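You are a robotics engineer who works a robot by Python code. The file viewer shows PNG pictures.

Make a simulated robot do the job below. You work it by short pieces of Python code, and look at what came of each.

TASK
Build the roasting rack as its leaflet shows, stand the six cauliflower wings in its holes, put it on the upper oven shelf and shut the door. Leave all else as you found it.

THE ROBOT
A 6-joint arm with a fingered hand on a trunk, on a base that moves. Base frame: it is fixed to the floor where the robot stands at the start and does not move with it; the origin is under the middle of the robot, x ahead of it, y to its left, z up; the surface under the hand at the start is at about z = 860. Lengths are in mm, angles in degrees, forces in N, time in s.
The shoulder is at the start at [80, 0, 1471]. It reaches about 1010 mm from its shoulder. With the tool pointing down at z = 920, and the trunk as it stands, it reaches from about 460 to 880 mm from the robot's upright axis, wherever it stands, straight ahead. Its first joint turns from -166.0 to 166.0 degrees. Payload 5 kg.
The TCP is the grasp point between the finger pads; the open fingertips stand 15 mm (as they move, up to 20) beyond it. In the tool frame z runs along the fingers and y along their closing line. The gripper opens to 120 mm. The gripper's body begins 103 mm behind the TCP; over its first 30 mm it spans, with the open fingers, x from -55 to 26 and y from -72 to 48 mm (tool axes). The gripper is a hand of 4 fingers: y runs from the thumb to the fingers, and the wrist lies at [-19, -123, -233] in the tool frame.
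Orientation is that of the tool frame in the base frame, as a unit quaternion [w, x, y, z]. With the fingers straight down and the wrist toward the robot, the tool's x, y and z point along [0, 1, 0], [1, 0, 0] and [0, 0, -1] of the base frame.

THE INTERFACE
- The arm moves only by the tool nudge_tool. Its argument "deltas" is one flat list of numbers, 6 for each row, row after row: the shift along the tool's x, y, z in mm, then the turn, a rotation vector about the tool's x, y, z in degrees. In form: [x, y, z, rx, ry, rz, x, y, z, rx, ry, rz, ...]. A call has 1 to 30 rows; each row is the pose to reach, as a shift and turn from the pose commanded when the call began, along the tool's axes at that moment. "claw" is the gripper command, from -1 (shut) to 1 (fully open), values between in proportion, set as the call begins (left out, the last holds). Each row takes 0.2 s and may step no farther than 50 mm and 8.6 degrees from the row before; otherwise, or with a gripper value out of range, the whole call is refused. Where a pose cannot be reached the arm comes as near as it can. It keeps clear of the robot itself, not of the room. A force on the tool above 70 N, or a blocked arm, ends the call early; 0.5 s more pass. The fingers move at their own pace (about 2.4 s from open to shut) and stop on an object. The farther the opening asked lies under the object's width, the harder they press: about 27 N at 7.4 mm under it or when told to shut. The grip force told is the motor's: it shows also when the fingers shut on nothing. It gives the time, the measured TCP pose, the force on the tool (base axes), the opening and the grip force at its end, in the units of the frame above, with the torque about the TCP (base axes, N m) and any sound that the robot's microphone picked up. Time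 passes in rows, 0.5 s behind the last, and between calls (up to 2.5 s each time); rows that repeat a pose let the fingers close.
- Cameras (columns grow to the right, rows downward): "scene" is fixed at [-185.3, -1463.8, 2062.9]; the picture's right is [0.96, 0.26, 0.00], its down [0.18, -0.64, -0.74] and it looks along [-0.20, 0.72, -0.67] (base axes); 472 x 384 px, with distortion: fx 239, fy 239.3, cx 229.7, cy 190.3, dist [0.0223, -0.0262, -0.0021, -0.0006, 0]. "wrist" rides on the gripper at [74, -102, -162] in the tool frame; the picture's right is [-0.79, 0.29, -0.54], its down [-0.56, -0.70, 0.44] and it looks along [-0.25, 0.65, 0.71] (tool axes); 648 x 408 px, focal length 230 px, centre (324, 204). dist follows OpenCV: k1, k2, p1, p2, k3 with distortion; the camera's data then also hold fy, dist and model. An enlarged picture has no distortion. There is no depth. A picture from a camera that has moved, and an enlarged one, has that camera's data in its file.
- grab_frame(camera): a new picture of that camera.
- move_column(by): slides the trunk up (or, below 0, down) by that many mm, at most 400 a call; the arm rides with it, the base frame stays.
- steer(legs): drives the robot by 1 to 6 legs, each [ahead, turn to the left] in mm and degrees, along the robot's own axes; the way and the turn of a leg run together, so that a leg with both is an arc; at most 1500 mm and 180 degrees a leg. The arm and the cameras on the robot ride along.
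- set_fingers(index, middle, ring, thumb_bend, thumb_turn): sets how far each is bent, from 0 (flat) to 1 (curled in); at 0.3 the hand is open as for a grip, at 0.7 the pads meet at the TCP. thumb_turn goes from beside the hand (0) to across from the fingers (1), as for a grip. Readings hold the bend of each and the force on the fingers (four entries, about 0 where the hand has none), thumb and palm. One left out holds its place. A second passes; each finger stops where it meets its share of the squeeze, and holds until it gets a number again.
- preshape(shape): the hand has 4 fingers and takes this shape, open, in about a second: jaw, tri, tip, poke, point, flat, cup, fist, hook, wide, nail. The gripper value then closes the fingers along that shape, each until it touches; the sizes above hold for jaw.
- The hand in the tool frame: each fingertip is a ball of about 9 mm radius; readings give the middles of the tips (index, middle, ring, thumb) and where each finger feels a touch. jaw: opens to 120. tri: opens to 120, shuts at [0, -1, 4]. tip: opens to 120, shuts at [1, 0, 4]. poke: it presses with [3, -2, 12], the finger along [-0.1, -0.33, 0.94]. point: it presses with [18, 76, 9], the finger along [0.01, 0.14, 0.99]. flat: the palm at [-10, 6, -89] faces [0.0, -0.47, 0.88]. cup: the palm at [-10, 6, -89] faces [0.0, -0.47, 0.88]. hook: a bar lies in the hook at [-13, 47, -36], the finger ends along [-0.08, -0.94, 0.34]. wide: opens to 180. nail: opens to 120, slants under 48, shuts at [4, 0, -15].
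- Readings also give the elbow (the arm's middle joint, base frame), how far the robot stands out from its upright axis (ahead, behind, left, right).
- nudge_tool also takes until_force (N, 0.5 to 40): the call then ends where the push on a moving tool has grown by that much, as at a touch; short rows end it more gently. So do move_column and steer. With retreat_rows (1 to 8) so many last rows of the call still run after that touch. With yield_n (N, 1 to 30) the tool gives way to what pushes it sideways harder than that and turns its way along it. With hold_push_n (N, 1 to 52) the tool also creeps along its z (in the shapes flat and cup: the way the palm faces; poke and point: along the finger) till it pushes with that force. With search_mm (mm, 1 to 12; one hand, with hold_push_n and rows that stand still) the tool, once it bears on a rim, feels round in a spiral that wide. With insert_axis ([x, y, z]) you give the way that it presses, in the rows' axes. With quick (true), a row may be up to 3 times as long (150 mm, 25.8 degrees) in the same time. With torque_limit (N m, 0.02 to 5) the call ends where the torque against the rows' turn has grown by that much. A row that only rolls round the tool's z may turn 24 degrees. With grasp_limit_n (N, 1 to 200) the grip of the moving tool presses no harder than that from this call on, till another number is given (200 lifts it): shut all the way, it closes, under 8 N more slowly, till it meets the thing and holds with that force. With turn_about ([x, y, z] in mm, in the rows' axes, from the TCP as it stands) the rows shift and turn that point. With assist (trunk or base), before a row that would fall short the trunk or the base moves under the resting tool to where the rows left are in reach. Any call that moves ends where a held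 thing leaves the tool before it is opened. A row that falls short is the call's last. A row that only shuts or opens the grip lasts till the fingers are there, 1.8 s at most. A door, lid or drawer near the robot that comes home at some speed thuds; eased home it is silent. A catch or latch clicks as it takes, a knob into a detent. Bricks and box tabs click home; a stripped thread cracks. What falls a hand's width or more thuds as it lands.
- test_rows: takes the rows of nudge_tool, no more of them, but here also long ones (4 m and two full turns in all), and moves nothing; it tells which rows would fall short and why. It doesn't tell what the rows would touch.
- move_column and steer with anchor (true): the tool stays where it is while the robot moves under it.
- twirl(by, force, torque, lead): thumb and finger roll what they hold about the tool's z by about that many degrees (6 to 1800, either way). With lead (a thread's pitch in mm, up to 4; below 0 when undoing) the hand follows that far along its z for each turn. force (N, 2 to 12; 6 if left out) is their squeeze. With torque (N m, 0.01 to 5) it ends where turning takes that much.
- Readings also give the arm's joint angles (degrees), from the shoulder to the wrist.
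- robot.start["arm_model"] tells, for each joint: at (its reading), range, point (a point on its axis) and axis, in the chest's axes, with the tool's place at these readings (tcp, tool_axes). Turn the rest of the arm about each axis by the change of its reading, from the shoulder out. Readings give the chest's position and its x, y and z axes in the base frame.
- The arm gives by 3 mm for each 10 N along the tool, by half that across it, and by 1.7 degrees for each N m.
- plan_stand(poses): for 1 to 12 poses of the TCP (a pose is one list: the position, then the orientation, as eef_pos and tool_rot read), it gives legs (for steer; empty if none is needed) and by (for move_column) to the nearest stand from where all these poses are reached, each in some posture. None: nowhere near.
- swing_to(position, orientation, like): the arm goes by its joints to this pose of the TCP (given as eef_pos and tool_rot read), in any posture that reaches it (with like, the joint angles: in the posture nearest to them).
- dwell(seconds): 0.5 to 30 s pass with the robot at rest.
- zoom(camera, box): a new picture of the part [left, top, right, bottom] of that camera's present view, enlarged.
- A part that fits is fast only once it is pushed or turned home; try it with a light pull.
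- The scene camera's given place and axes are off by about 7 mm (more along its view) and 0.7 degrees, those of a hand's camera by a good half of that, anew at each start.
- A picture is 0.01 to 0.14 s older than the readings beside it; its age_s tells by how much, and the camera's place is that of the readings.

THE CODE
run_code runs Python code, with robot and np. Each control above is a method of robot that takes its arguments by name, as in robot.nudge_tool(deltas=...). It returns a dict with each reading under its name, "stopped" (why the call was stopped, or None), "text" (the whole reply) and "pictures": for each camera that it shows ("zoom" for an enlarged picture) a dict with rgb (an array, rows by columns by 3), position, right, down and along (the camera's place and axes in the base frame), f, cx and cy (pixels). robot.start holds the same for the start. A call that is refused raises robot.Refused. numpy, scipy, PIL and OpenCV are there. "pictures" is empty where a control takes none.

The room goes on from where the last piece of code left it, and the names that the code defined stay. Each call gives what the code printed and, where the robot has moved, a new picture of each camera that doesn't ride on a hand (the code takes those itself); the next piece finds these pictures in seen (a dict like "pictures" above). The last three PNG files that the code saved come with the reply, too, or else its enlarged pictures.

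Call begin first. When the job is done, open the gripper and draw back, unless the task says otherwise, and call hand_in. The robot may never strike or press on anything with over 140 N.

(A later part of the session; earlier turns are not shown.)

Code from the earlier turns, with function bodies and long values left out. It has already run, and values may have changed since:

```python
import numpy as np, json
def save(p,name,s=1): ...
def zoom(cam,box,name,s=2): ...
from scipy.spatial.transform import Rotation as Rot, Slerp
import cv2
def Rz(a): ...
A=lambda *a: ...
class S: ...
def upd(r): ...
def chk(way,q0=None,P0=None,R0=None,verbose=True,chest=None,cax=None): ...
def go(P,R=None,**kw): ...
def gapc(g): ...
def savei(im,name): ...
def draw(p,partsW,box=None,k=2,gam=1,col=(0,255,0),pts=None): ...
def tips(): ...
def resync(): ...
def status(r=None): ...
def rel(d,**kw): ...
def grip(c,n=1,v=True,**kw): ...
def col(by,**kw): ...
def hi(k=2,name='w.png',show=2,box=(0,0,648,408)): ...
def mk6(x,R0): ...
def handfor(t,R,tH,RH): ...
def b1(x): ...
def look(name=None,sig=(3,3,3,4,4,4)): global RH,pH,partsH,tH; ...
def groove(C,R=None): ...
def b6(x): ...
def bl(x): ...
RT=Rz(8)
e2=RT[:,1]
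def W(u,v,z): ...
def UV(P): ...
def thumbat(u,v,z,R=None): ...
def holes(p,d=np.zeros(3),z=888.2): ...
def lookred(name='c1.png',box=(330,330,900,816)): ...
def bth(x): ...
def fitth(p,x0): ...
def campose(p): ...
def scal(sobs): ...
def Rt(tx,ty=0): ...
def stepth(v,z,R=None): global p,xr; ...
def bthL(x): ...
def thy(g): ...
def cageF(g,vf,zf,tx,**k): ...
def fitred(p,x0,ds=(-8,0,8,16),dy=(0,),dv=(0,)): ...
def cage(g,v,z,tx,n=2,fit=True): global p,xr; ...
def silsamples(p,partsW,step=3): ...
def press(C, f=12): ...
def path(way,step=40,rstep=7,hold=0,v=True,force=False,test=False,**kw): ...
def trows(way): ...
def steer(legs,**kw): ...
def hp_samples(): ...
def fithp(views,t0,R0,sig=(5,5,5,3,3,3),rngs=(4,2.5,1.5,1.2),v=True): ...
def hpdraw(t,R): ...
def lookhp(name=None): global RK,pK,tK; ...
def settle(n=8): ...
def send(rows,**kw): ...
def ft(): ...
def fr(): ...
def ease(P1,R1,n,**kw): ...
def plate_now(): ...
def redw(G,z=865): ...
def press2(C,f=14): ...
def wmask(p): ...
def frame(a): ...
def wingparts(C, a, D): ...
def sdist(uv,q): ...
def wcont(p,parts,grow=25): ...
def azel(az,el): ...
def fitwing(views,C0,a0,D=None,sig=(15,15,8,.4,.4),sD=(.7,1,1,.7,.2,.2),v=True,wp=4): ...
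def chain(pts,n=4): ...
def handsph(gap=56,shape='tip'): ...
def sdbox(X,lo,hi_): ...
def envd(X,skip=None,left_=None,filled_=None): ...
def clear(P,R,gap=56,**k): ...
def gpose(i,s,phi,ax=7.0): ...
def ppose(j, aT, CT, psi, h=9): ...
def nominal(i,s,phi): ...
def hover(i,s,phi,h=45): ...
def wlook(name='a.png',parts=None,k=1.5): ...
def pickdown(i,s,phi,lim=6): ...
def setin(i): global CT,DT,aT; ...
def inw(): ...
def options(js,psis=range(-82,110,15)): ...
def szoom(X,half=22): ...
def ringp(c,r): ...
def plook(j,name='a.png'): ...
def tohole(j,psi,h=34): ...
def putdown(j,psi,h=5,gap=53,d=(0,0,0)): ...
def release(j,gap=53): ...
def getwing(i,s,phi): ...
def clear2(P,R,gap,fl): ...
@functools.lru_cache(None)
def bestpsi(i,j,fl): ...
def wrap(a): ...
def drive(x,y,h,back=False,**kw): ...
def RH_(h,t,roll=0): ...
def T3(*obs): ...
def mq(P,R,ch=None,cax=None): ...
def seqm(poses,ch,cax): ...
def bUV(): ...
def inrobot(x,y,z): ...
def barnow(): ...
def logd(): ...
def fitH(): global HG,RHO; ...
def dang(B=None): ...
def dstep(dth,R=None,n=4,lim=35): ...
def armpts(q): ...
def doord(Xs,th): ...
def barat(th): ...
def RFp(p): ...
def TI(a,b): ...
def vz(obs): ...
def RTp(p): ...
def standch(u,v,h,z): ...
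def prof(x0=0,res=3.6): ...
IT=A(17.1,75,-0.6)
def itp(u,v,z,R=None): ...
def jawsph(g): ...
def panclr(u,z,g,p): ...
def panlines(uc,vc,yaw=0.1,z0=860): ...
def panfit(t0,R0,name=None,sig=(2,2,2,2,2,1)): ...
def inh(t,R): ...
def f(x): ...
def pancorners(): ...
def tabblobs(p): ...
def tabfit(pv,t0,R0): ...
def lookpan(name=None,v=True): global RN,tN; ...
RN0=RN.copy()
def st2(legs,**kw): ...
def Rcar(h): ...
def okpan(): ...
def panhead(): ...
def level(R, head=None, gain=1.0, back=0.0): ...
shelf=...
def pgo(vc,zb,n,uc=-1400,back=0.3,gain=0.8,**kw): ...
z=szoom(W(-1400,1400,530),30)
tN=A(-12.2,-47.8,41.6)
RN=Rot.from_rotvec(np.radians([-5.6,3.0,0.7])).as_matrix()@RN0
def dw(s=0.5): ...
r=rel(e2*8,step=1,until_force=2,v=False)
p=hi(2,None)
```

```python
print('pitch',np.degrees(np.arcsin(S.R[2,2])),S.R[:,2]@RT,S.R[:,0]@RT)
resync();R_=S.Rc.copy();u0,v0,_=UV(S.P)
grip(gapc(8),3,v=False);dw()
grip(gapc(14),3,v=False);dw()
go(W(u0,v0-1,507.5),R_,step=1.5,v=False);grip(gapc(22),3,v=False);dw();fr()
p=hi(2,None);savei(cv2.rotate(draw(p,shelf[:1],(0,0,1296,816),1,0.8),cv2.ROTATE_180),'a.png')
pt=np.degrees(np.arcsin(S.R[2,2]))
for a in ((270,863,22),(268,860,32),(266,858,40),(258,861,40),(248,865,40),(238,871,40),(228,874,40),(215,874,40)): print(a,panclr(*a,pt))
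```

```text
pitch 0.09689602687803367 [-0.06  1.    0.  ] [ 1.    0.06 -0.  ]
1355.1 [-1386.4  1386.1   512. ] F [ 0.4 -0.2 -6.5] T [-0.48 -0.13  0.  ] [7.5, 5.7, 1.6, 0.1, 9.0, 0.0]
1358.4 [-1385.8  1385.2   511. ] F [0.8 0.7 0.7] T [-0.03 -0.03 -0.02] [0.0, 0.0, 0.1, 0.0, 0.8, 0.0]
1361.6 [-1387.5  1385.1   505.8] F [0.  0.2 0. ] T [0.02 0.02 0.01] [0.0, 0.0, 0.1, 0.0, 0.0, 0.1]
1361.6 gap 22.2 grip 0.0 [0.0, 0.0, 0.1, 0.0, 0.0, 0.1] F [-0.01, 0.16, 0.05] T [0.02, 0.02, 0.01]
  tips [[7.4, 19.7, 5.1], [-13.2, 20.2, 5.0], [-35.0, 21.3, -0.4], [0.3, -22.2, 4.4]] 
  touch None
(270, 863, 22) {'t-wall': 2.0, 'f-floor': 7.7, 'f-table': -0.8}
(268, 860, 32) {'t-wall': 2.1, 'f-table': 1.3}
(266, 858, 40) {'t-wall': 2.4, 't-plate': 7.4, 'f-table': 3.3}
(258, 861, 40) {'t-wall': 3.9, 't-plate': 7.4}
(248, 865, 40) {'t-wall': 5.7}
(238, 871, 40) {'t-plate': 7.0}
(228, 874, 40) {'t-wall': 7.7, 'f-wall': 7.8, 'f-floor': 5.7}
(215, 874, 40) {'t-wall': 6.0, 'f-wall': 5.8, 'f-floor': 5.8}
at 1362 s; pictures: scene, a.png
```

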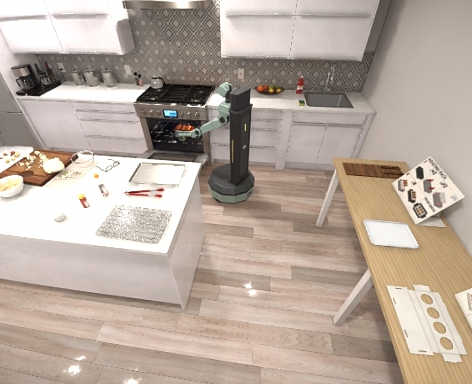

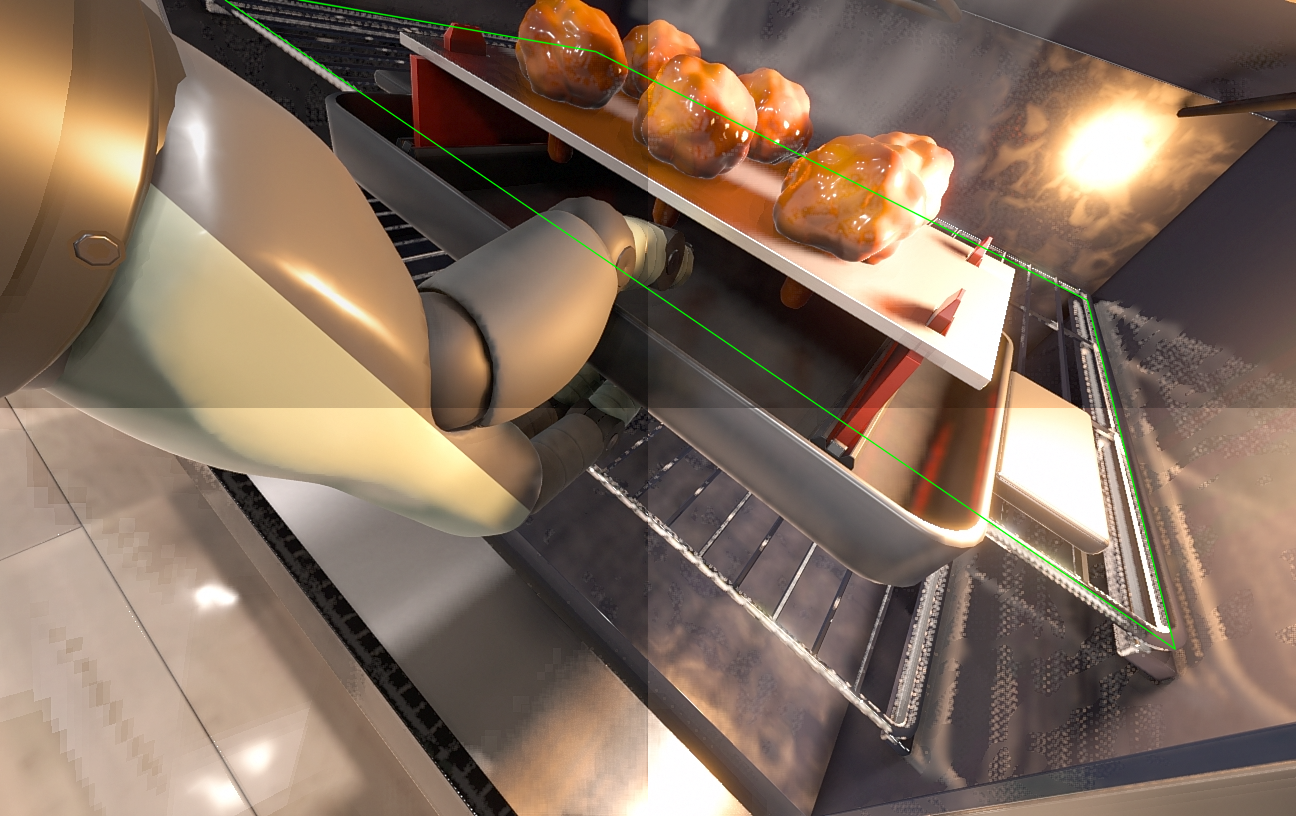

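```python
import inspect
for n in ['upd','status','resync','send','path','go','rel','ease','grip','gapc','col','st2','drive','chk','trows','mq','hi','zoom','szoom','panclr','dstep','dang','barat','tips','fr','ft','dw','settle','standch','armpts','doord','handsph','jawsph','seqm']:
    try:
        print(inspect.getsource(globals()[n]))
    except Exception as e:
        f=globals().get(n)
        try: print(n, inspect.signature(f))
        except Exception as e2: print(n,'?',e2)
status()
```

```text
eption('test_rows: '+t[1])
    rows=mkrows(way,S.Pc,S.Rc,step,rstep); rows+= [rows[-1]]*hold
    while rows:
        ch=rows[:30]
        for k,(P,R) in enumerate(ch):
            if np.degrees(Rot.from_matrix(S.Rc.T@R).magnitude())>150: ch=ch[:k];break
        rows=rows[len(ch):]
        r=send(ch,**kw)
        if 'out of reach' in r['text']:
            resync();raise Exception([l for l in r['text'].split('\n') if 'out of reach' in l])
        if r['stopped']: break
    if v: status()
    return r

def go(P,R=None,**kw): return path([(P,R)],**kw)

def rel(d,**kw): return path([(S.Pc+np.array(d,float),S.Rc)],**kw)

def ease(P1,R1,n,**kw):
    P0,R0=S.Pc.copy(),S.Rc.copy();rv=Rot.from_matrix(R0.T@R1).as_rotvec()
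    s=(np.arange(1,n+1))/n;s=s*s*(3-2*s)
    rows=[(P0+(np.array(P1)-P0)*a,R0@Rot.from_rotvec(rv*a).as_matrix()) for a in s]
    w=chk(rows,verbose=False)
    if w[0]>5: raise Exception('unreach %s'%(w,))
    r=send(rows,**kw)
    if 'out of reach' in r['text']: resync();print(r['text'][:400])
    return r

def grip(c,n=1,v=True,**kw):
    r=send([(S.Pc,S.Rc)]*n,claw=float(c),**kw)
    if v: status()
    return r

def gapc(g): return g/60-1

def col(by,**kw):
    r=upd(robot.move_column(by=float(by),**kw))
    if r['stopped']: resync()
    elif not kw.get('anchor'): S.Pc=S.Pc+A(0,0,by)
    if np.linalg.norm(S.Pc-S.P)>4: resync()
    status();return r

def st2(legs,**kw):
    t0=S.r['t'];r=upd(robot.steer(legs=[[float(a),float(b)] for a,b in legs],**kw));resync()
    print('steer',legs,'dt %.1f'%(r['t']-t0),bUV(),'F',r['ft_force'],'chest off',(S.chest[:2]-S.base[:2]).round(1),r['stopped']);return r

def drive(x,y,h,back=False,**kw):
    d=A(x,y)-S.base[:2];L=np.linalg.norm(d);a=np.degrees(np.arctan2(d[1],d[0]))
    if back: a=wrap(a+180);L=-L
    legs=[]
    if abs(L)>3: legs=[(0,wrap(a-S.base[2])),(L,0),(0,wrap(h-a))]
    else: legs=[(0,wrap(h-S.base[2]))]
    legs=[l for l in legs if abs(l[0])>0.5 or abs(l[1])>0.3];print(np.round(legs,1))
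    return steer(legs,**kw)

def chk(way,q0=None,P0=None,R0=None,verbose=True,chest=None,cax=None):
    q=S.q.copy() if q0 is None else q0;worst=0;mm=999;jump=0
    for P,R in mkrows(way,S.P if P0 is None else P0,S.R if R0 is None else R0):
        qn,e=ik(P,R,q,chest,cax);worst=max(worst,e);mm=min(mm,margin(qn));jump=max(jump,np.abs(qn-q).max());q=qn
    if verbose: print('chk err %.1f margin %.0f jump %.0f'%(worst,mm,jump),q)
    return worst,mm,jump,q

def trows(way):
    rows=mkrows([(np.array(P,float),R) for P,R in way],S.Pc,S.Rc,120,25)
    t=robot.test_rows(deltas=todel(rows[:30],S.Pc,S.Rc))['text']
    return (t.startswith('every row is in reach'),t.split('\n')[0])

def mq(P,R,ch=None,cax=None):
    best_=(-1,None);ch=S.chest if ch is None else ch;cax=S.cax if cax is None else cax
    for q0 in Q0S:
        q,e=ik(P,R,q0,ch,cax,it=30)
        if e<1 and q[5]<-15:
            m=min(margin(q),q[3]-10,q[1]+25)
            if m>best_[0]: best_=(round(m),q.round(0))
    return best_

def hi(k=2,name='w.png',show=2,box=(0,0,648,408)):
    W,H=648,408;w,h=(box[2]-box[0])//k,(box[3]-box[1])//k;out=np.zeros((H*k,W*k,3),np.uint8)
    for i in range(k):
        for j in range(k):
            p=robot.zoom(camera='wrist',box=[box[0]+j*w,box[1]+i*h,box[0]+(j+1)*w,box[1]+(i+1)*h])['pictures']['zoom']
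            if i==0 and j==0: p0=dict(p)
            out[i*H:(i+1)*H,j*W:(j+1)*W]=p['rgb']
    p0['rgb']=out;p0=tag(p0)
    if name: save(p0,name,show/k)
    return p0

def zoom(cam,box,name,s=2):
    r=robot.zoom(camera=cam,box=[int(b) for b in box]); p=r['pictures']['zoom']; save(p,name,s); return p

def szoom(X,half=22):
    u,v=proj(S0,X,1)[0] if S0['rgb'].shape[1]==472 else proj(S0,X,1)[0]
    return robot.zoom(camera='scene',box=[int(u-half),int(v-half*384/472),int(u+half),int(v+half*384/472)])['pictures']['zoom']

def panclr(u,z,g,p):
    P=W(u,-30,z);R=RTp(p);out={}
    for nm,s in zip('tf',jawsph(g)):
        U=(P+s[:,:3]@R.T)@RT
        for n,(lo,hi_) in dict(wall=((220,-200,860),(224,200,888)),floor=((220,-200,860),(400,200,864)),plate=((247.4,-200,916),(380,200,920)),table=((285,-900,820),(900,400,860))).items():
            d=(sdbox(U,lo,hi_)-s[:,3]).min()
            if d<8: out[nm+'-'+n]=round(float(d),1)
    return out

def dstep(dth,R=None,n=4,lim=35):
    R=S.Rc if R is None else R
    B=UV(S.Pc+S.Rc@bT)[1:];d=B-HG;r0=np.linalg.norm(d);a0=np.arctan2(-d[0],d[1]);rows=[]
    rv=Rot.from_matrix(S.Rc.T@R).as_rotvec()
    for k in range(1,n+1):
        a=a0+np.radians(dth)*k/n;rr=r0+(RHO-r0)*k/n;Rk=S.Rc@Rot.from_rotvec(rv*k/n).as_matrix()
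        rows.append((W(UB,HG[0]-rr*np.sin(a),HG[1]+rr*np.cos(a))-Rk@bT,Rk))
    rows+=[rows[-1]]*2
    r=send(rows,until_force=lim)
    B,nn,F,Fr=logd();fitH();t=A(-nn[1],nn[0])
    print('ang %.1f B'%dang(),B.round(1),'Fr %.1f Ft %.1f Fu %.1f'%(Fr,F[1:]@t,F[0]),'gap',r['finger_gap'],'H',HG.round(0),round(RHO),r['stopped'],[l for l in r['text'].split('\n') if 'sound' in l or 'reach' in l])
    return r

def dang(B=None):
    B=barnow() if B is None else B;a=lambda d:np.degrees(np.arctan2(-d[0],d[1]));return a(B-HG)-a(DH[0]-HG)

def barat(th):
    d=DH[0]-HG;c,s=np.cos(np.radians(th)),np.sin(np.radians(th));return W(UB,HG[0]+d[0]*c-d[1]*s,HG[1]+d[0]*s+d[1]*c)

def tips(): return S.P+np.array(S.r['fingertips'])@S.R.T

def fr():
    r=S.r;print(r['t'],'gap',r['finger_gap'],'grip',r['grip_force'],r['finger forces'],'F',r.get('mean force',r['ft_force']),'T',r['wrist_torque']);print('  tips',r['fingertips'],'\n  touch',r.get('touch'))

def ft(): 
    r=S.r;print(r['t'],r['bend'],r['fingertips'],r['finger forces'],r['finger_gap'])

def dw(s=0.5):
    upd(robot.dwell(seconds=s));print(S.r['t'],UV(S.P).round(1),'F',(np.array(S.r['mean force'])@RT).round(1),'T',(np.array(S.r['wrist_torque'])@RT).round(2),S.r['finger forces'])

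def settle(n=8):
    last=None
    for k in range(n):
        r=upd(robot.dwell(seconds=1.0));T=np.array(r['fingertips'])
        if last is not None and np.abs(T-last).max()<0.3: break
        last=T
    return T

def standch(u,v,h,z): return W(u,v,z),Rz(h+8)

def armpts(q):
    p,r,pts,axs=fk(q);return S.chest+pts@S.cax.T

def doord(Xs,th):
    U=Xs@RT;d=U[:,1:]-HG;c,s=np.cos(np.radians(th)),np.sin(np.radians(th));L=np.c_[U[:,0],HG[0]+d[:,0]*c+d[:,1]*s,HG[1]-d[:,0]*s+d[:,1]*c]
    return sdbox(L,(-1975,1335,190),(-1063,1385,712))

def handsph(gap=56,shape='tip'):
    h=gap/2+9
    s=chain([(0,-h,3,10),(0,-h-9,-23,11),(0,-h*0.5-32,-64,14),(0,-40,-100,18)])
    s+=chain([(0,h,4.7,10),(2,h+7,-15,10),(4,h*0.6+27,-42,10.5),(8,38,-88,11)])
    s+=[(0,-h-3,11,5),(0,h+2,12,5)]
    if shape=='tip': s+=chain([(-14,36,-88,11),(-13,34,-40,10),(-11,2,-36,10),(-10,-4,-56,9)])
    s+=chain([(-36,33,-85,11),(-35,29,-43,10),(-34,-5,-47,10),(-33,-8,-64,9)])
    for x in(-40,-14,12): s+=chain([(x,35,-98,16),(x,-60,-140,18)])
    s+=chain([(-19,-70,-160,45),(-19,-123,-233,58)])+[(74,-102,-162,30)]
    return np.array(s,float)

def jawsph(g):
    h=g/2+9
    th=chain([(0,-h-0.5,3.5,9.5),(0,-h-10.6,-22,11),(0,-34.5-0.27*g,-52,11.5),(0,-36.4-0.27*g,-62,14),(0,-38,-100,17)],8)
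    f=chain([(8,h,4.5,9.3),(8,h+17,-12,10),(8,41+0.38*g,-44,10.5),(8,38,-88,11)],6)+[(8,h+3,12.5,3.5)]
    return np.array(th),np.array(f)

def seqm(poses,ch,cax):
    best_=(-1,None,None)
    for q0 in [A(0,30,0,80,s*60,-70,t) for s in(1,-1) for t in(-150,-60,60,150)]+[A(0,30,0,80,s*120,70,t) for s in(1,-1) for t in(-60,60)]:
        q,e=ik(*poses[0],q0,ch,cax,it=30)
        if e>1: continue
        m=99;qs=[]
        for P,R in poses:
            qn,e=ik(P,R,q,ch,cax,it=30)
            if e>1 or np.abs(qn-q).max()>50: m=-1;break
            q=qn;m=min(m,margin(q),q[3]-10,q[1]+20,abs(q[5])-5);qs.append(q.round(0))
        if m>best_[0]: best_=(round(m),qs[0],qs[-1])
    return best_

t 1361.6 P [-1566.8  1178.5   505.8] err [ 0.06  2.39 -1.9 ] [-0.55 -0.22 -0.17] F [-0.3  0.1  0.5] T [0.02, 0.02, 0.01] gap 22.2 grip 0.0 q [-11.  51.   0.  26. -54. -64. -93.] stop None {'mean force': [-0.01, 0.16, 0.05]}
at 1362 s; pictures: none, as the robot has not moved
```

```python
print(UV(S.P),UV(S.Pc),S.R@RT.T if False else RT.T@S.Rc, bUV(),S.chest,S.q)
p=zoom('scene',(125,95,225,176),'z.png',2)
w=hi(2,None);cv2.imwrite('w.png',cv2.cvtColor(cv2.rotate(w['rgb'],cv2.ROTATE_180),cv2.COLOR_RGB2BGR))
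```

```text
[-1387.54  1385.09   505.8 ] [-1388.06  1382.54   507.5 ] [[ 1.   -0.   -0.06]
 [ 0.06  0.    1.  ]
 [-0.   -1.    0.  ]] [-697.6  896.1  149.9] [-813.3  792.9  970.8] [-11.4  51.    0.   26.  -54.3 -64.5 -92.9]
at 1362 s; pictures: z.png, w.png
```

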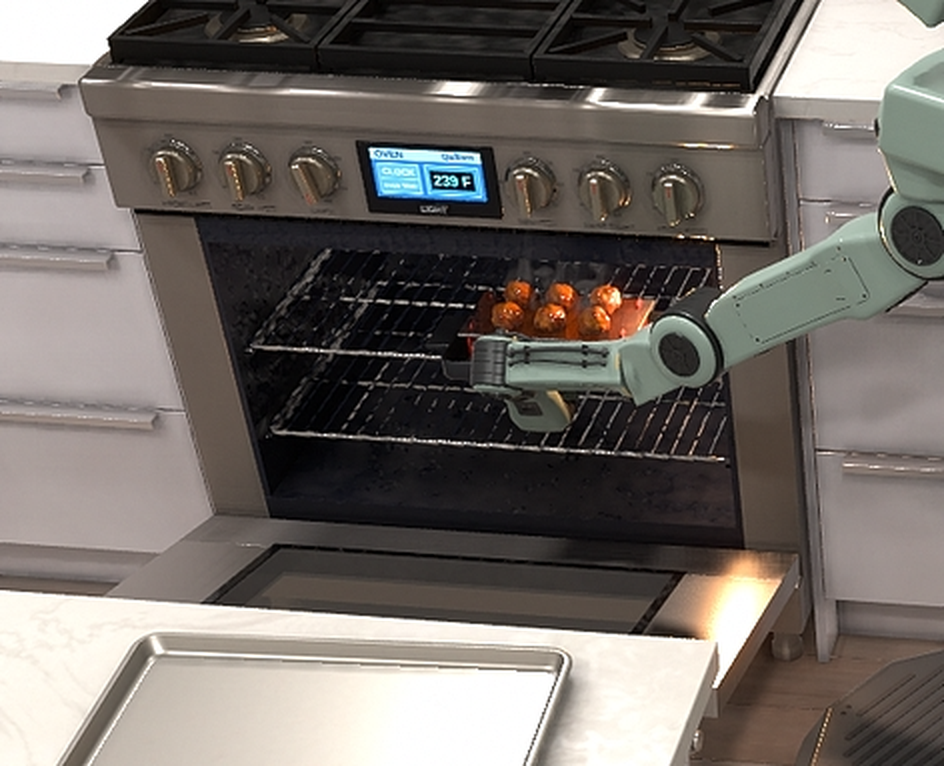

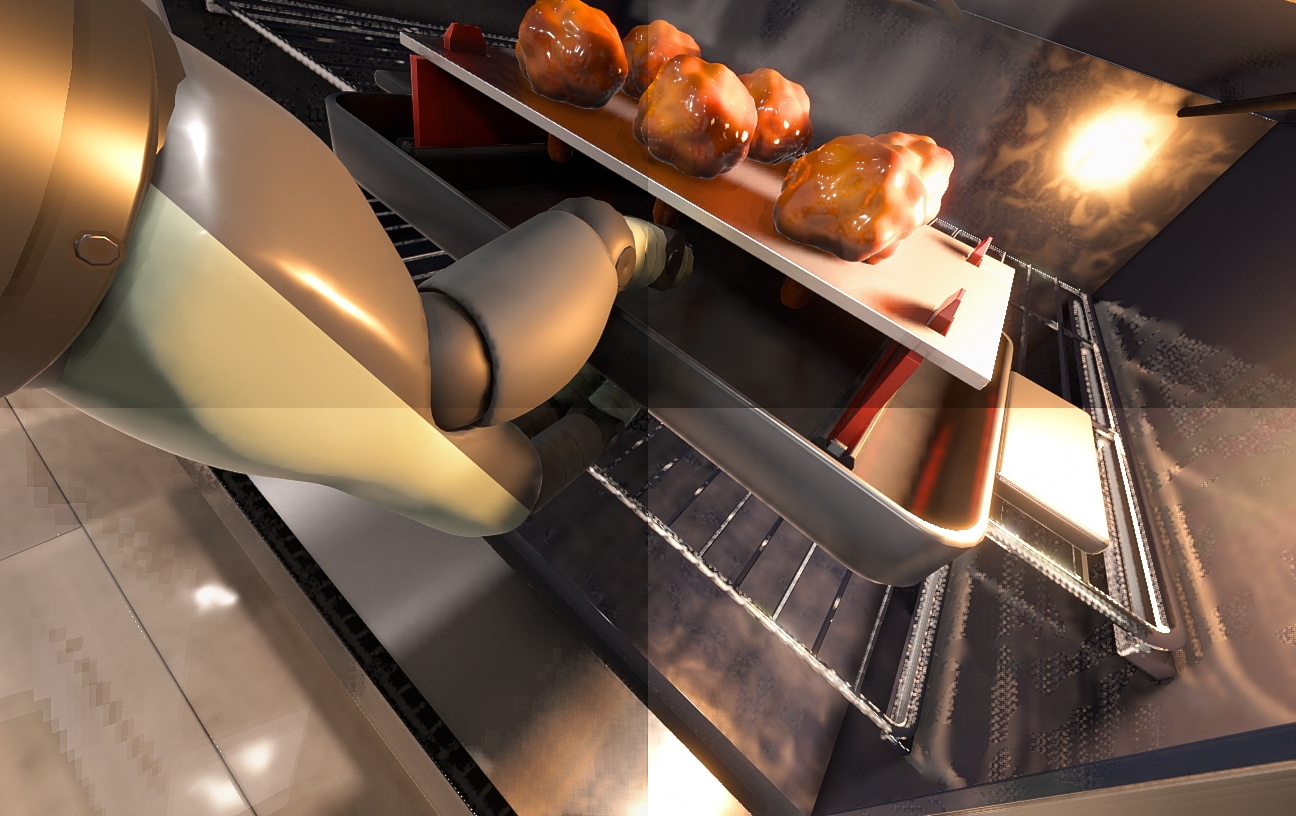

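```python
resync();S.learn=False
wp=[(1380,502.5,32),(1378,500.5,40),(1370,502.5,40),(1360,506.5,40),(1350,512.5,40),(1340,515.5,40),(1327,515.5,40),(1290,515.5,40)]
print(panclr(1385.1-1112,505.8+358.5,22,0))
for v,z,g in wp: print(v,z,g,panclr(v-1112,z+358.5,g,0))
R_h=S.Rc.copy()
for v,z,g in wp[:3]:
    r=go(W(-1387.5,v,z),R_h,step=3,claw=gapc(g),until_force=1.5,hold=3,v=False)
    print(UV(S.P).round(1),r['finger_gap'],(S.F@RT).round(1),r['finger forces'],r['stopped'])
    if r['stopped']: break
```

```text
{'t-wall': 3.7, 't-plate': 7.8, 'f-floor': 6.4, 'f-table': -4.1}
1380 502.5 32 {'t-wall': 2.5, 'f-table': 1.0}
1378 500.5 40 {'t-wall': 2.9, 't-plate': 6.7, 'f-table': 3.0}
1370 502.5 40 {'t-wall': 3.5, 't-plate': 7.8}
1360 506.5 40 {'t-wall': 5.4}
1350 512.5 40 {'t-wall': 7.9, 't-plate': 7.1}
1340 515.5 40 {'t-wall': 7.7, 'f-wall': 7.9, 'f-floor': 5.7}
1327 515.5 40 {'t-wall': 6.1, 'f-wall': 5.7, 'f-floor': 5.7}
1290 515.5 40 {}
[-1387.3  1379.    500.9] 30.9 [-0.7  0.2  2.4] [0.1, 0.0, 0.0, 0.0, 2.1, 0.0] stopped in row 5: the force on the tool changed by as much as was asked; the commanded pose now lies on the row's line, as far along as the tool got
at 1363 s; pictures: scene
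```

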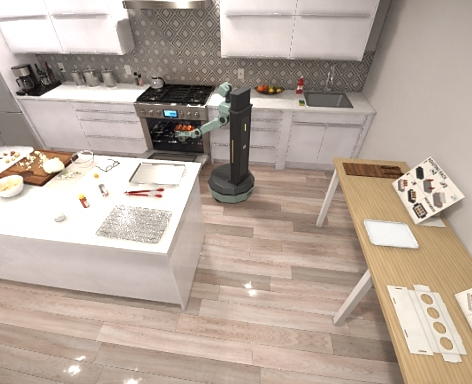

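```python
fr()
r=go(S.Pc+A(0,0,2.5),R_h,step=3,hold=2,v=False)
dw();print(UV(S.P),UV(S.Pc));fr()
print((tips()@RT).round(1))
```

```text
1363.1 gap 30.9 grip 0.0 [0.1, 0.0, 0.0, 0.0, 2.1, 0.0] F [0.0, 0.55, 0.83] T [-0.08, -0.04, -0.01]
  tips [[8.2, 24.1, 4.8], [-14.8, 25.5, 4.8], [-35.6, 26.1, -0.1], [-0.4, -25.9, 4.0]] 
  touch [None, None, None, [1.3, -30.7, -42.9]]
1364.3 [-1387.4  1379.7   503.9] F [-0.3 -0.3  0.2] T [-0.01  0.02  0.04] [0.0, 0.1, 0.0, 0.0, 0.0, 0.0]
[-1387.38  1379.71   503.9 ] [-1387.28  1378.99   503.4 ]
1364.3 gap 31.0 grip 0.2 [0.0, 0.1, 0.0, 0.0, 0.0, 0.0] F [-0.23, -0.3, 0.16] T [-0.01, 0.02, 0.04]
  tips [[8.2, 24.1, 4.8], [-14.8, 25.5, 4.8], [-35.6, 26.1, -0.1], [0.1, -26.3, 3.9]] 
  touch None
[[-1379.5  1384.7   479.7]
 [-1402.4  1383.4   478.4]
 [-1422.9  1377.3   477.8]
 [-1387.5  1383.9   530.2]]
at 1364 s; pictures: scene
```

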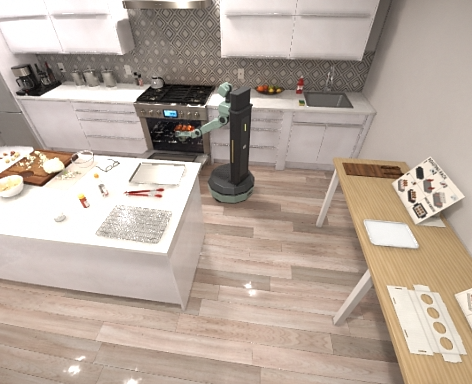

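```python
resync()
for v,z,g in [(1378,502.5,40),(1370,504.5,40),(1360,508.5,40),(1350,514.5,40),(1340,517,40),(1327,517,40),(1290,517,40)]:
    if g!=round(S.r['finger_gap']) and abs(g-S.r['finger_gap'])>3: grip(gapc(g),v=False)
    r=go(W(-1387.5,v,z),R_h,step=3,until_force=1.5,hold=1,v=False)
    print(UV(S.P).round(1),r['finger_gap'],(S.F@RT).round(1),r['finger forces'],r['stopped'])
    if r['stopped'] or max(r['finger forces'])>1: fr();break
```

```text
[-1386.8  1376.7   502.6] 37.4 [-0.3 -0.3 -0.2] [0.1, 0.0, 0.1, 0.0, 0.1, 0.0] None
[-1388.   1370.2   502.7] 37.9 [-0.6  0.7  0. ] [0.0, 0.0, 0.0, 0.0, 0.1, 0.0] None
[-1386.8  1359.1   506.9] 37.9 [-0.3  0.1  0.5] [0.0, 0.1, 0.0, 0.1, 0.0, 0.1] None
[-1387.7  1349.7   513.8] 37.9 [ 0.4  0.  -0.1] [0.0, 0.0, 0.1, 0.0, 0.0, 0.0] None
[-1386.2  1339.2   515.6] 37.9 [-0.1  0.3 -0.4] [0.1, 0.0, 0.0, 0.0, 0.0, 0.0] None
[-1386.1  1326.7   516.1] 37.9 [0.4 0.1 0. ] [0.1, 0.0, 0.0, 0.1, 0.0, 0.0] None
[-1386.9  1291.9   515.8] 37.9 [-0.2 -0.6 -0.1] [0.0, 0.1, 0.1, 0.1, 0.0, 0.0] None
at 1375 s; pictures: scene
```

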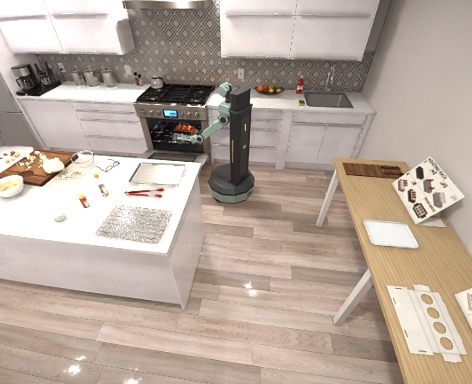

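```python
def wpic(name='w.png',k=2):
    w=hi(k,None);cv2.imwrite(name,cv2.cvtColor(cv2.rotate(w['rgb'],cv2.ROTATE_180),cv2.COLOR_RGB2BGR));return w
w=wpic();p=zoom('scene',(125,95,225,176),'z.png',2)
print(S.q,S.chest)
for yaw in (3.4,12,20,28):
  for pit in (0,10):
    R=Rz(yaw)@RFp(pit)
    out=[]
    for zc in (968,870,780):
        ch=S.chest.copy();ch[2]=zc
        poses=[(W(-1402,v,515)-R@(IT+A(0,1.4,10)),R) for v in (1300,1340,1380,1420,1460)]
        out.append(seqm(poses,ch,S.cax)[0])
    print(yaw,pit,out)
print(RT.T@RFp(10))
```

```text
[-19.4  41.7   0.   46.3 -51.9 -77.4 -97.2] [-813.3  792.9  970.8]
3.4 0 [-1, 24, 17]
3.4 10 [-1, 28, 22]
12 0 [31, 26, 19]
12 10 [30, 32, 26]
20 0 [39, 29, 21]
20 10 [45, 36, 29]
28 0 [32, 24, 19]
28 10 [41, 30, 23]
[[ 1.   -0.   -0.  ]
 [-0.    0.17  0.98]
 [-0.   -0.98  0.17]]
at 1375 s; pictures: w.png, z.png
```

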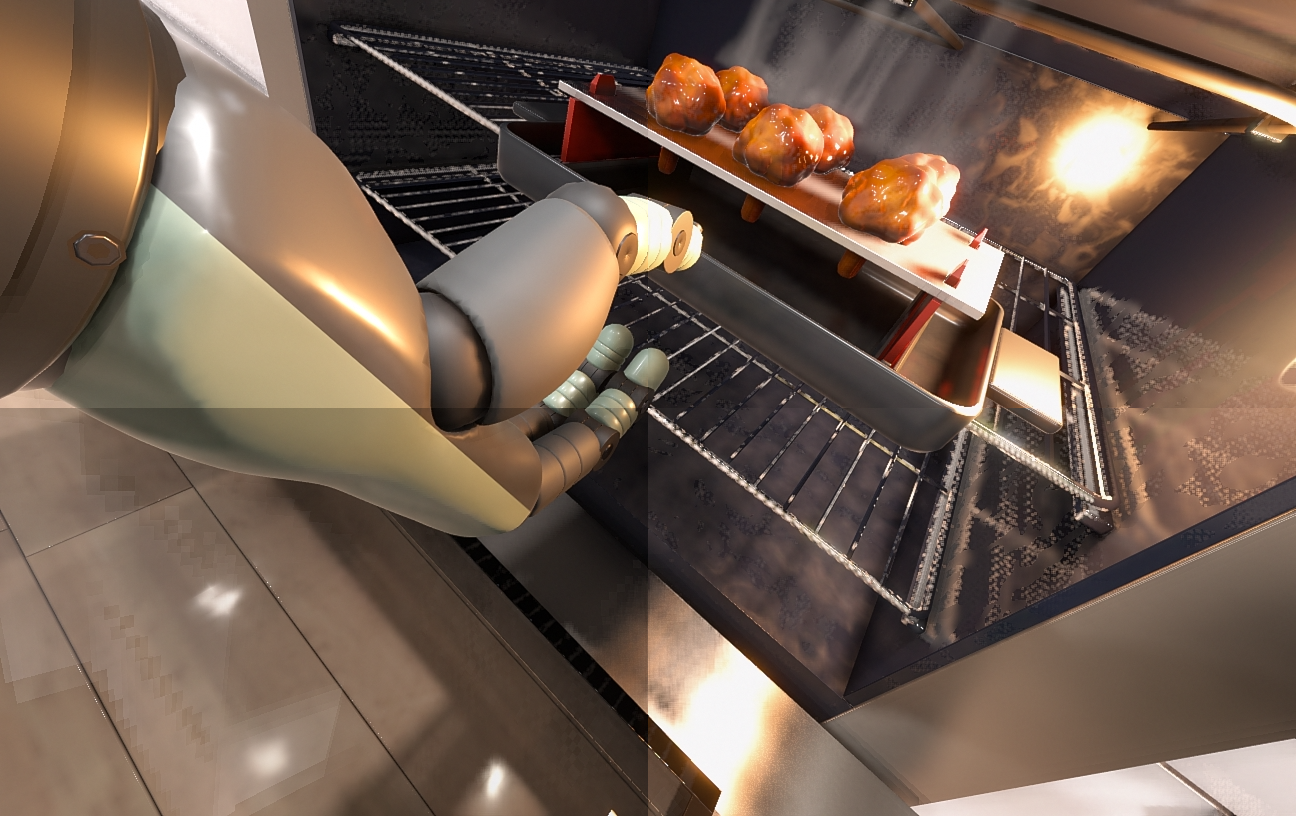

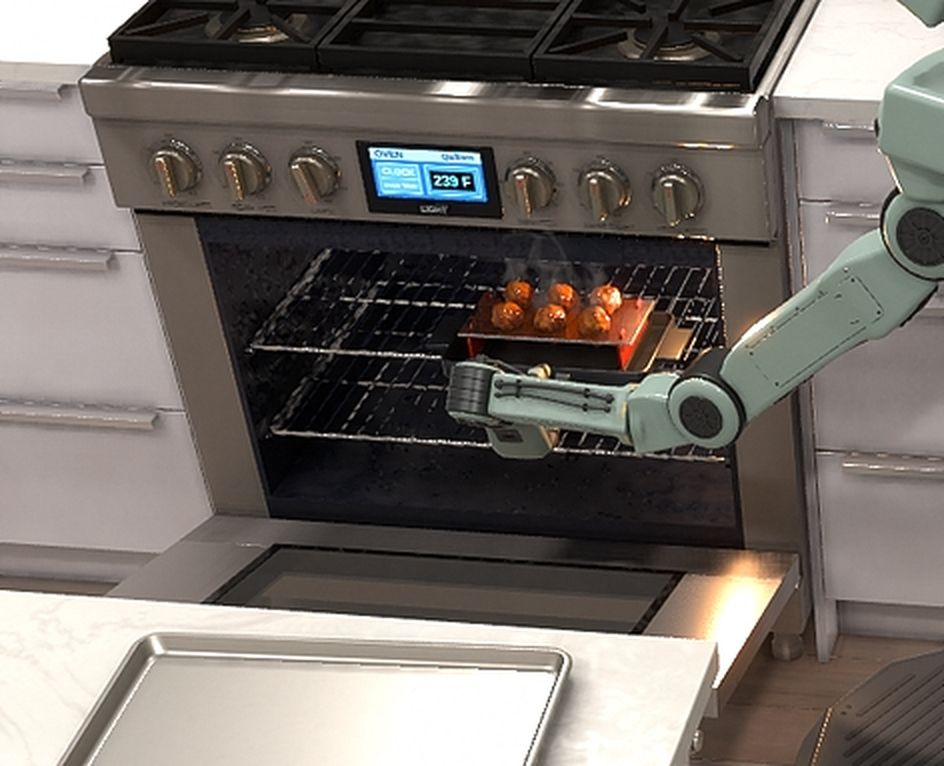

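```python
Rp=Rz(14)@RFp(3)
TIP=IT+A(0,1.4,0)
def tcpfor(u,v,z,R=None):
    R=Rp if R is None else R
    return W(u,v,z)-R@IT
r=go(W(-1387,1250,540),R_h,until_force=5,v=False);print(r['stopped'])
upd(robot.preshape(shape='point'));ft()
print(chk([(tcpfor(-1402,1280,516),Rp),(tcpfor(-1402,1445,516),Rp)]))
print(trows([(tcpfor(-1402,1280,516),Rp),(tcpfor(-1402,1445,516),Rp)]))
r=go(tcpfor(-1402,1290,516),Rp,step=20,rstep=4,hold=2)
settle();ft();print((tips()@RT).round(1))
q=chk([(tcpfor(-1402,1445,516),Rp)])[3];print((armpts(q)@RT).round(0))
w=wpic()
```

```text
None
1378.9 [0.25, 0.96, 0.98, 0.99, 0.61] [[17.9, 79.8, -2.2], [-11.4, -10.0, -60.6], [-33.4, -12.3, -70.3], [23.1, 39.5, -33.3]] [0.1, 0.1, 0.1, 0.0, 0.1, 0.0] 0.1
chk err 0.0 margin 34 jump 7 [  -7.11   47.71    0.     44.75  -48.73  -61.59 -115.07]
(0.018864778048721408, 34.10739176991747, np.float64(6.65940678733925), array([  -7.11,   47.71,    0.  ,   44.75,  -48.73,  -61.59, -115.07]))
(True, 'every row is in reach')
t 1380.6 P [-1582.8  1072.    589.8] err [-0.3  -0.84 -1.13] [-0.33 -0.15  0.02] F [0.3 0.3 0.6] T [0.02, 0.02, 0.01] gap 115.3 grip 0.1 q [ -20.   38.    0.   63.  -51.  -77. -113.] stop None {'mean force': [-0.42, -0.13, 0.07]}
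1382.6 [0.28, 1.0, 1.0, 1.0, 0.87] [[16.7, 75.9, 0.1], [-11.4, -9.0, -67.8], [-32.9, -12.0, -73.6], [21.1, 37.1, -31.1]] [0.0, 0.1, 0.1, 0.1, 0.0, 0.1] 115.3
[[-1403.   1289.2   514. ]
 [-1412.9  1212.8   595.7]
 [-1432.3  1201.8   598.4]
 [-1390.7  1258.3   551.3]]
chk err 0.0 margin 41 jump 6 [  -7.11   47.71    0.     44.76  -48.73  -61.59 -115.07]
[[ -764.   939.  1076.]
 [ -764.   939.   971.]
 [-1065.  1067.   726.]
 [-1166.  1110.   692.]
 [-1379.  1201.   701.]
 [-1393.  1257.   662.]]
at 1383 s; pictures: scene, w.png
```

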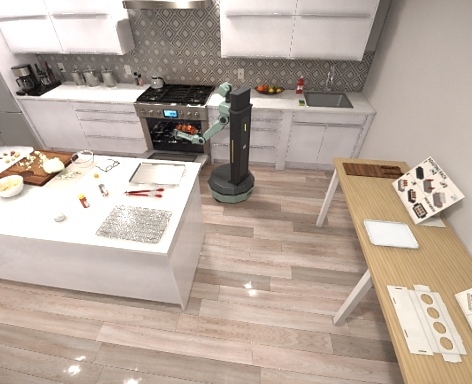

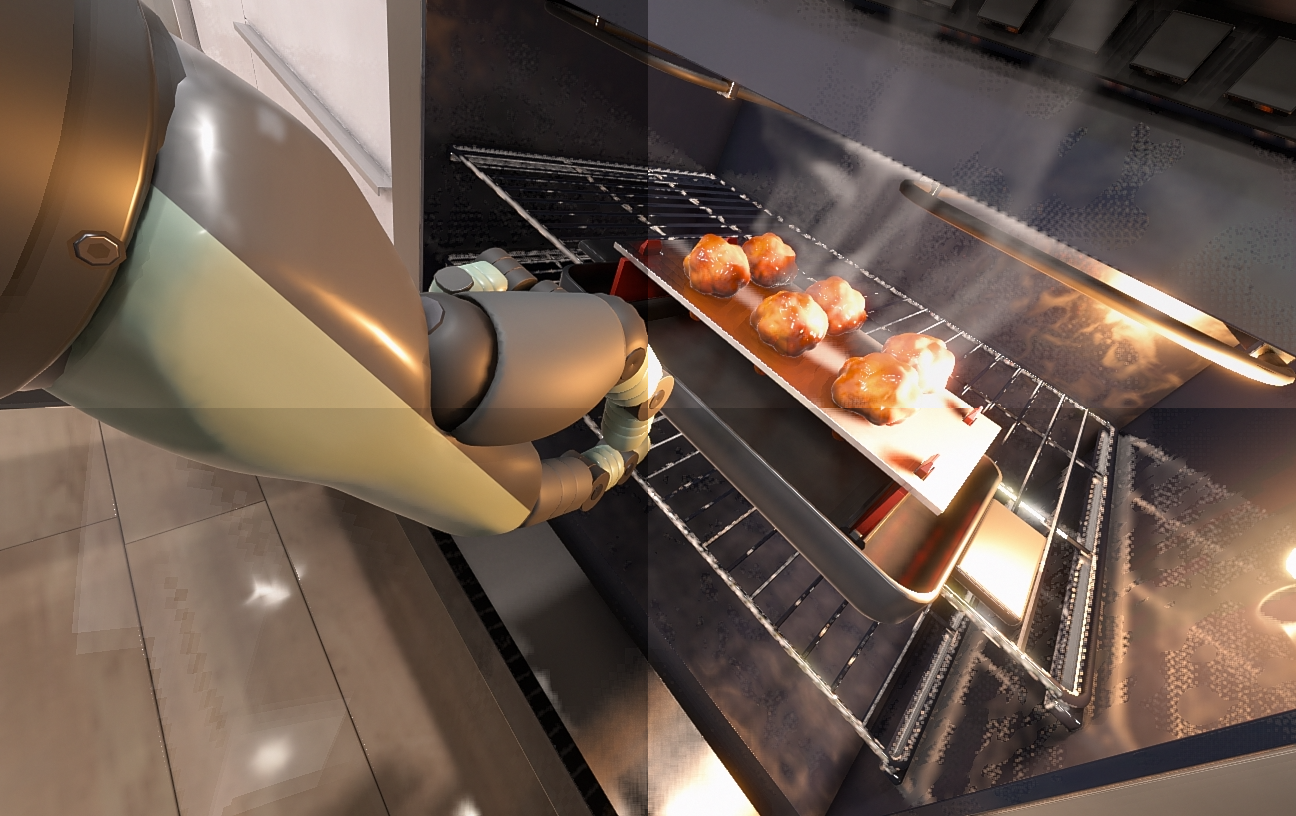

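```python
resync()
def itip(): return UV(tips()[0]).round(1)
d=W(-1402,1305,517.5)-tips()[0]
r=rel(d,hold=1,v=False);print(itip())
r=rel(e2*35,step=3,until_force=3,v=False);print(itip(),(S.F@RT).round(1),r['stopped']);fr()
r=rel(e2*35,step=4,until_force=15,v=False);print(itip(),(S.F@RT).round(1),r['stopped']);fr()
w=wpic()
```

```text
[-1400.7  1306.9   517.3]
[-1400.5  1324.3   517.2] [ 0.6 -0.8 -0.8] stopped in row 9: the force on the tool changed by as much as was asked; the commanded pose now lies on the row's line, as far along as the tool got
1385.5 gap 115.3 grip 0.1 [1.1, 0.0, 0.0, 0.1, 0.1, 0.0] F [0.7, -0.7, -0.8] T [-0.07, 0.03, -0.07]
  tips [[16.7, 75.9, 0.1], [-11.4, -9.0, -67.8], [-32.9, -12.0, -73.6], [21.1, 37.1, -31.1]] 
  touch [[22.4, 81.7, 7.0], None, None, None]
[-1400.4  1357.3   518.4] [-0.2 -4.6  0. ] None
1387.7 gap 0.0 grip 0.1 [5.2, 0.0, 0.0, 0.0, 0.0, 0.0] F [0.4, -4.6, 0.0] T [-0.41, -0.05, -0.09]
  tips [[16.7, 75.9, 0.1], [-11.4, -9.0, -67.8], [-32.9, -12.0, -73.6], [21.1, 37.1, -31.1]] 
  touch [[23.4, 82.2, 6.7], None, None, None]
at 1388 s; pictures: scene, w.png
```

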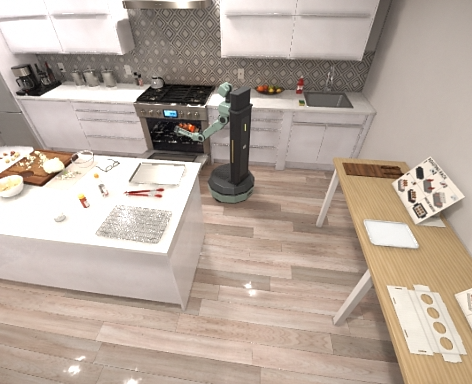

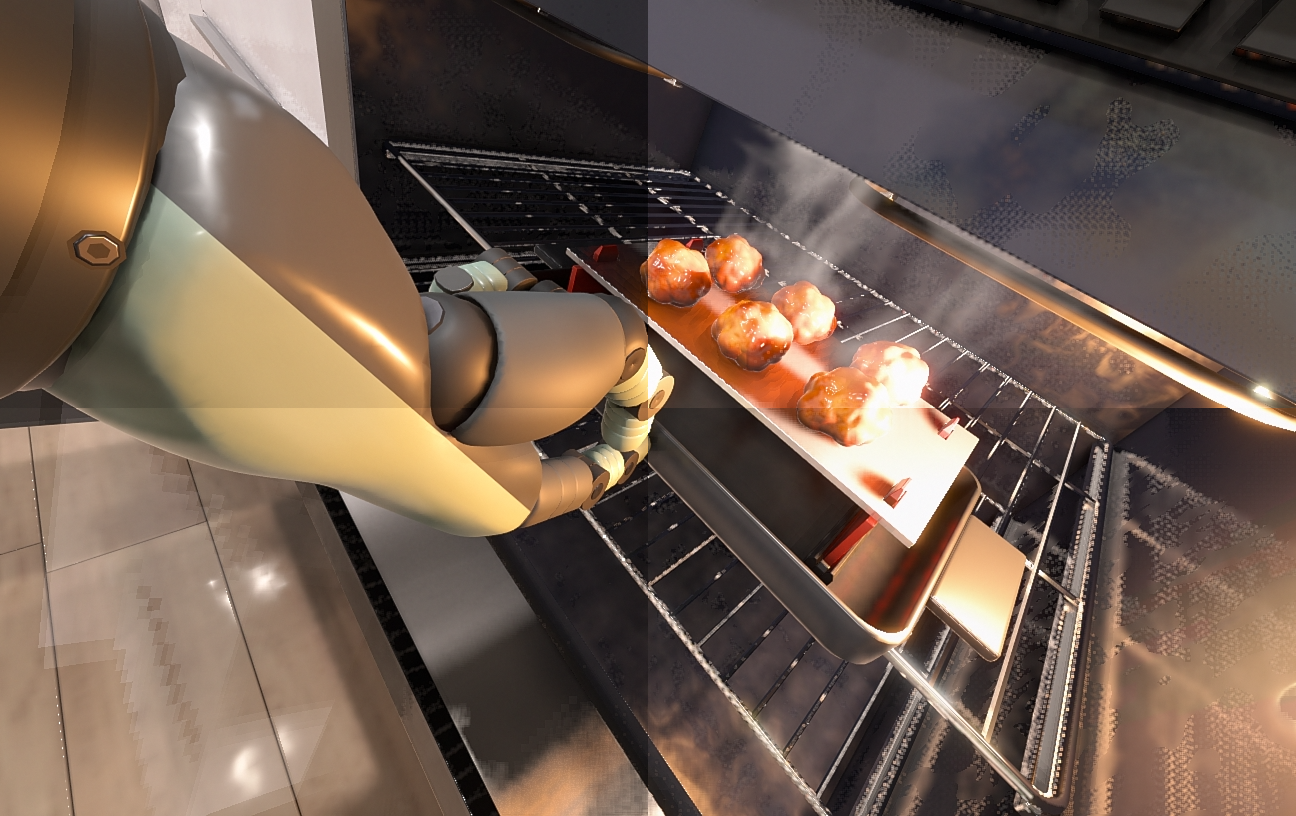

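```python
r=rel(e2*45,step=4,until_force=12,v=False);print(itip(),(S.F@RT).round(1),r['stopped']);fr()
print((armpts(S.q)@RT).round(0))
w=wpic();p=zoom('scene',(125,95,225,176),'z.png',2)
```

```text
[-1400.   1403.2   518.1] [ 0.4 -3.8  0.7] None
1390.4 gap 115.5 grip 0.1 [3.7, 0.1, 0.0, 0.1, 0.0, 0.0] F [0.9, -3.7, 0.7] T [-0.3, -0.07, -0.11]
  tips [[16.7, 75.9, 0.1], [-11.4, -9.0, -67.8], [-32.9, -12.0, -73.6], [21.1, 37.1, -31.1]] 
  touch [[22.9, 81.2, 6.9], None, None, None]
[[ -764.   939.  1076.]
 [ -764.   939.   971.]
 [-1055.  1044.   703.]
 [-1161.  1082.   679.]
 [-1376.  1161.   708.]
 [-1390.  1216.   668.]]
at 1390 s; pictures: scene, w.png, z.png
```

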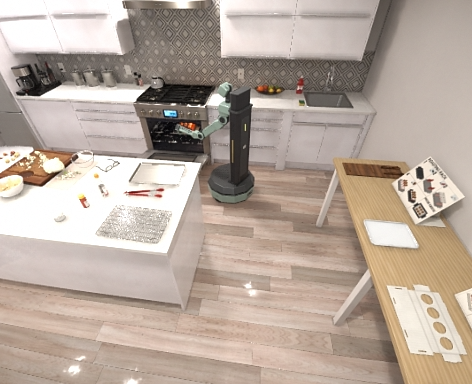

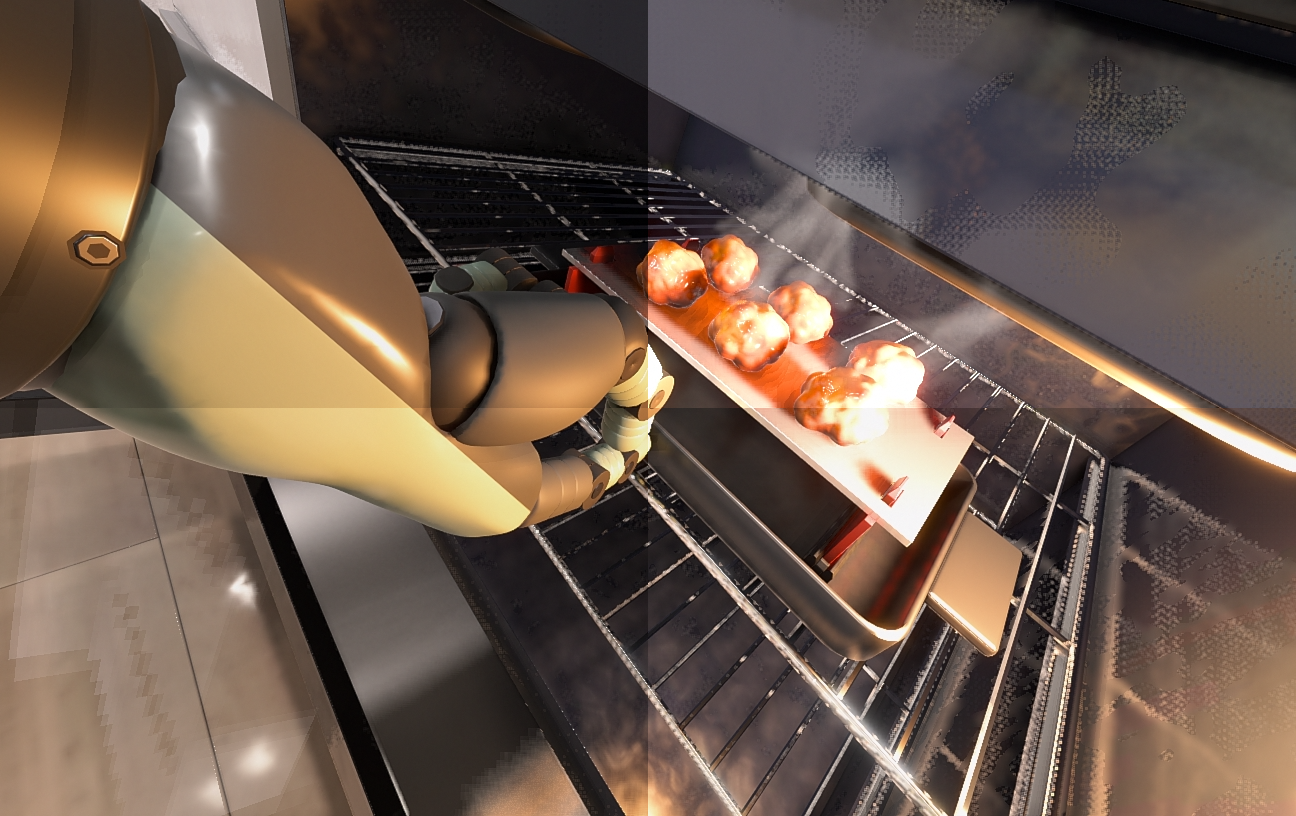

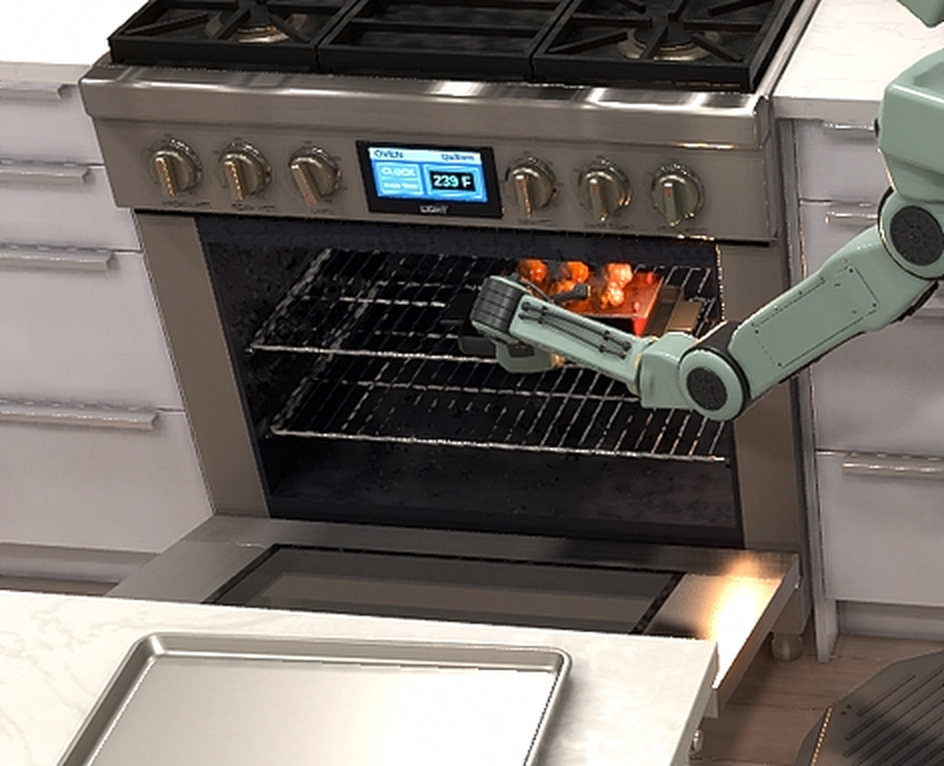

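```python
print(UV(S.P+S.R@A(74,-102,-162)))
r=rel(e2*27,step=4,until_force=10,v=False);print(itip(),(S.F@RT).round(1),r['stopped']);fr()
vpan=itip()[1]+9
r=rel(-e2*70,step=15,until_force=10,v=False);print(itip(),(S.F@RT).round(1),r['stopped'])
w=wpic()
r=rel(-e2*100,step=25,v=False);print(itip(),(S.F@RT).round(1),r['stopped'])
w2=wpic('w2.png');p=zoom('scene',(125,95,225,176),'z.png',2)
```

```text
[-1303.25  1252.9    689.15]
[-1400.   1429.1   519.4] [ 1.4 -4.3  0.5] None
1392.2 gap 0.0 grip 0.1 [4.2, 0.0, 0.0, 0.0, 0.0, 0.1] F [2.0, -4.1, 0.5] T [-0.29, -0.15, -0.1]
  tips [[17.0, 75.1, 0.0], [-11.4, -9.0, -67.8], [-32.9, -12.0, -73.6], [21.1, 37.1, -31.1]] 
  touch [[23.8, 81.3, 7.1], None, None, None]
[-1401.2  1361.7   519.6] [ 0.2 -0.2  0.4] None
[-1400.9  1262.4   518.8] [-0.1 -0.6 -0.6] None
at 1397 s; pictures: scene, w.png, w2.png, z.png
```

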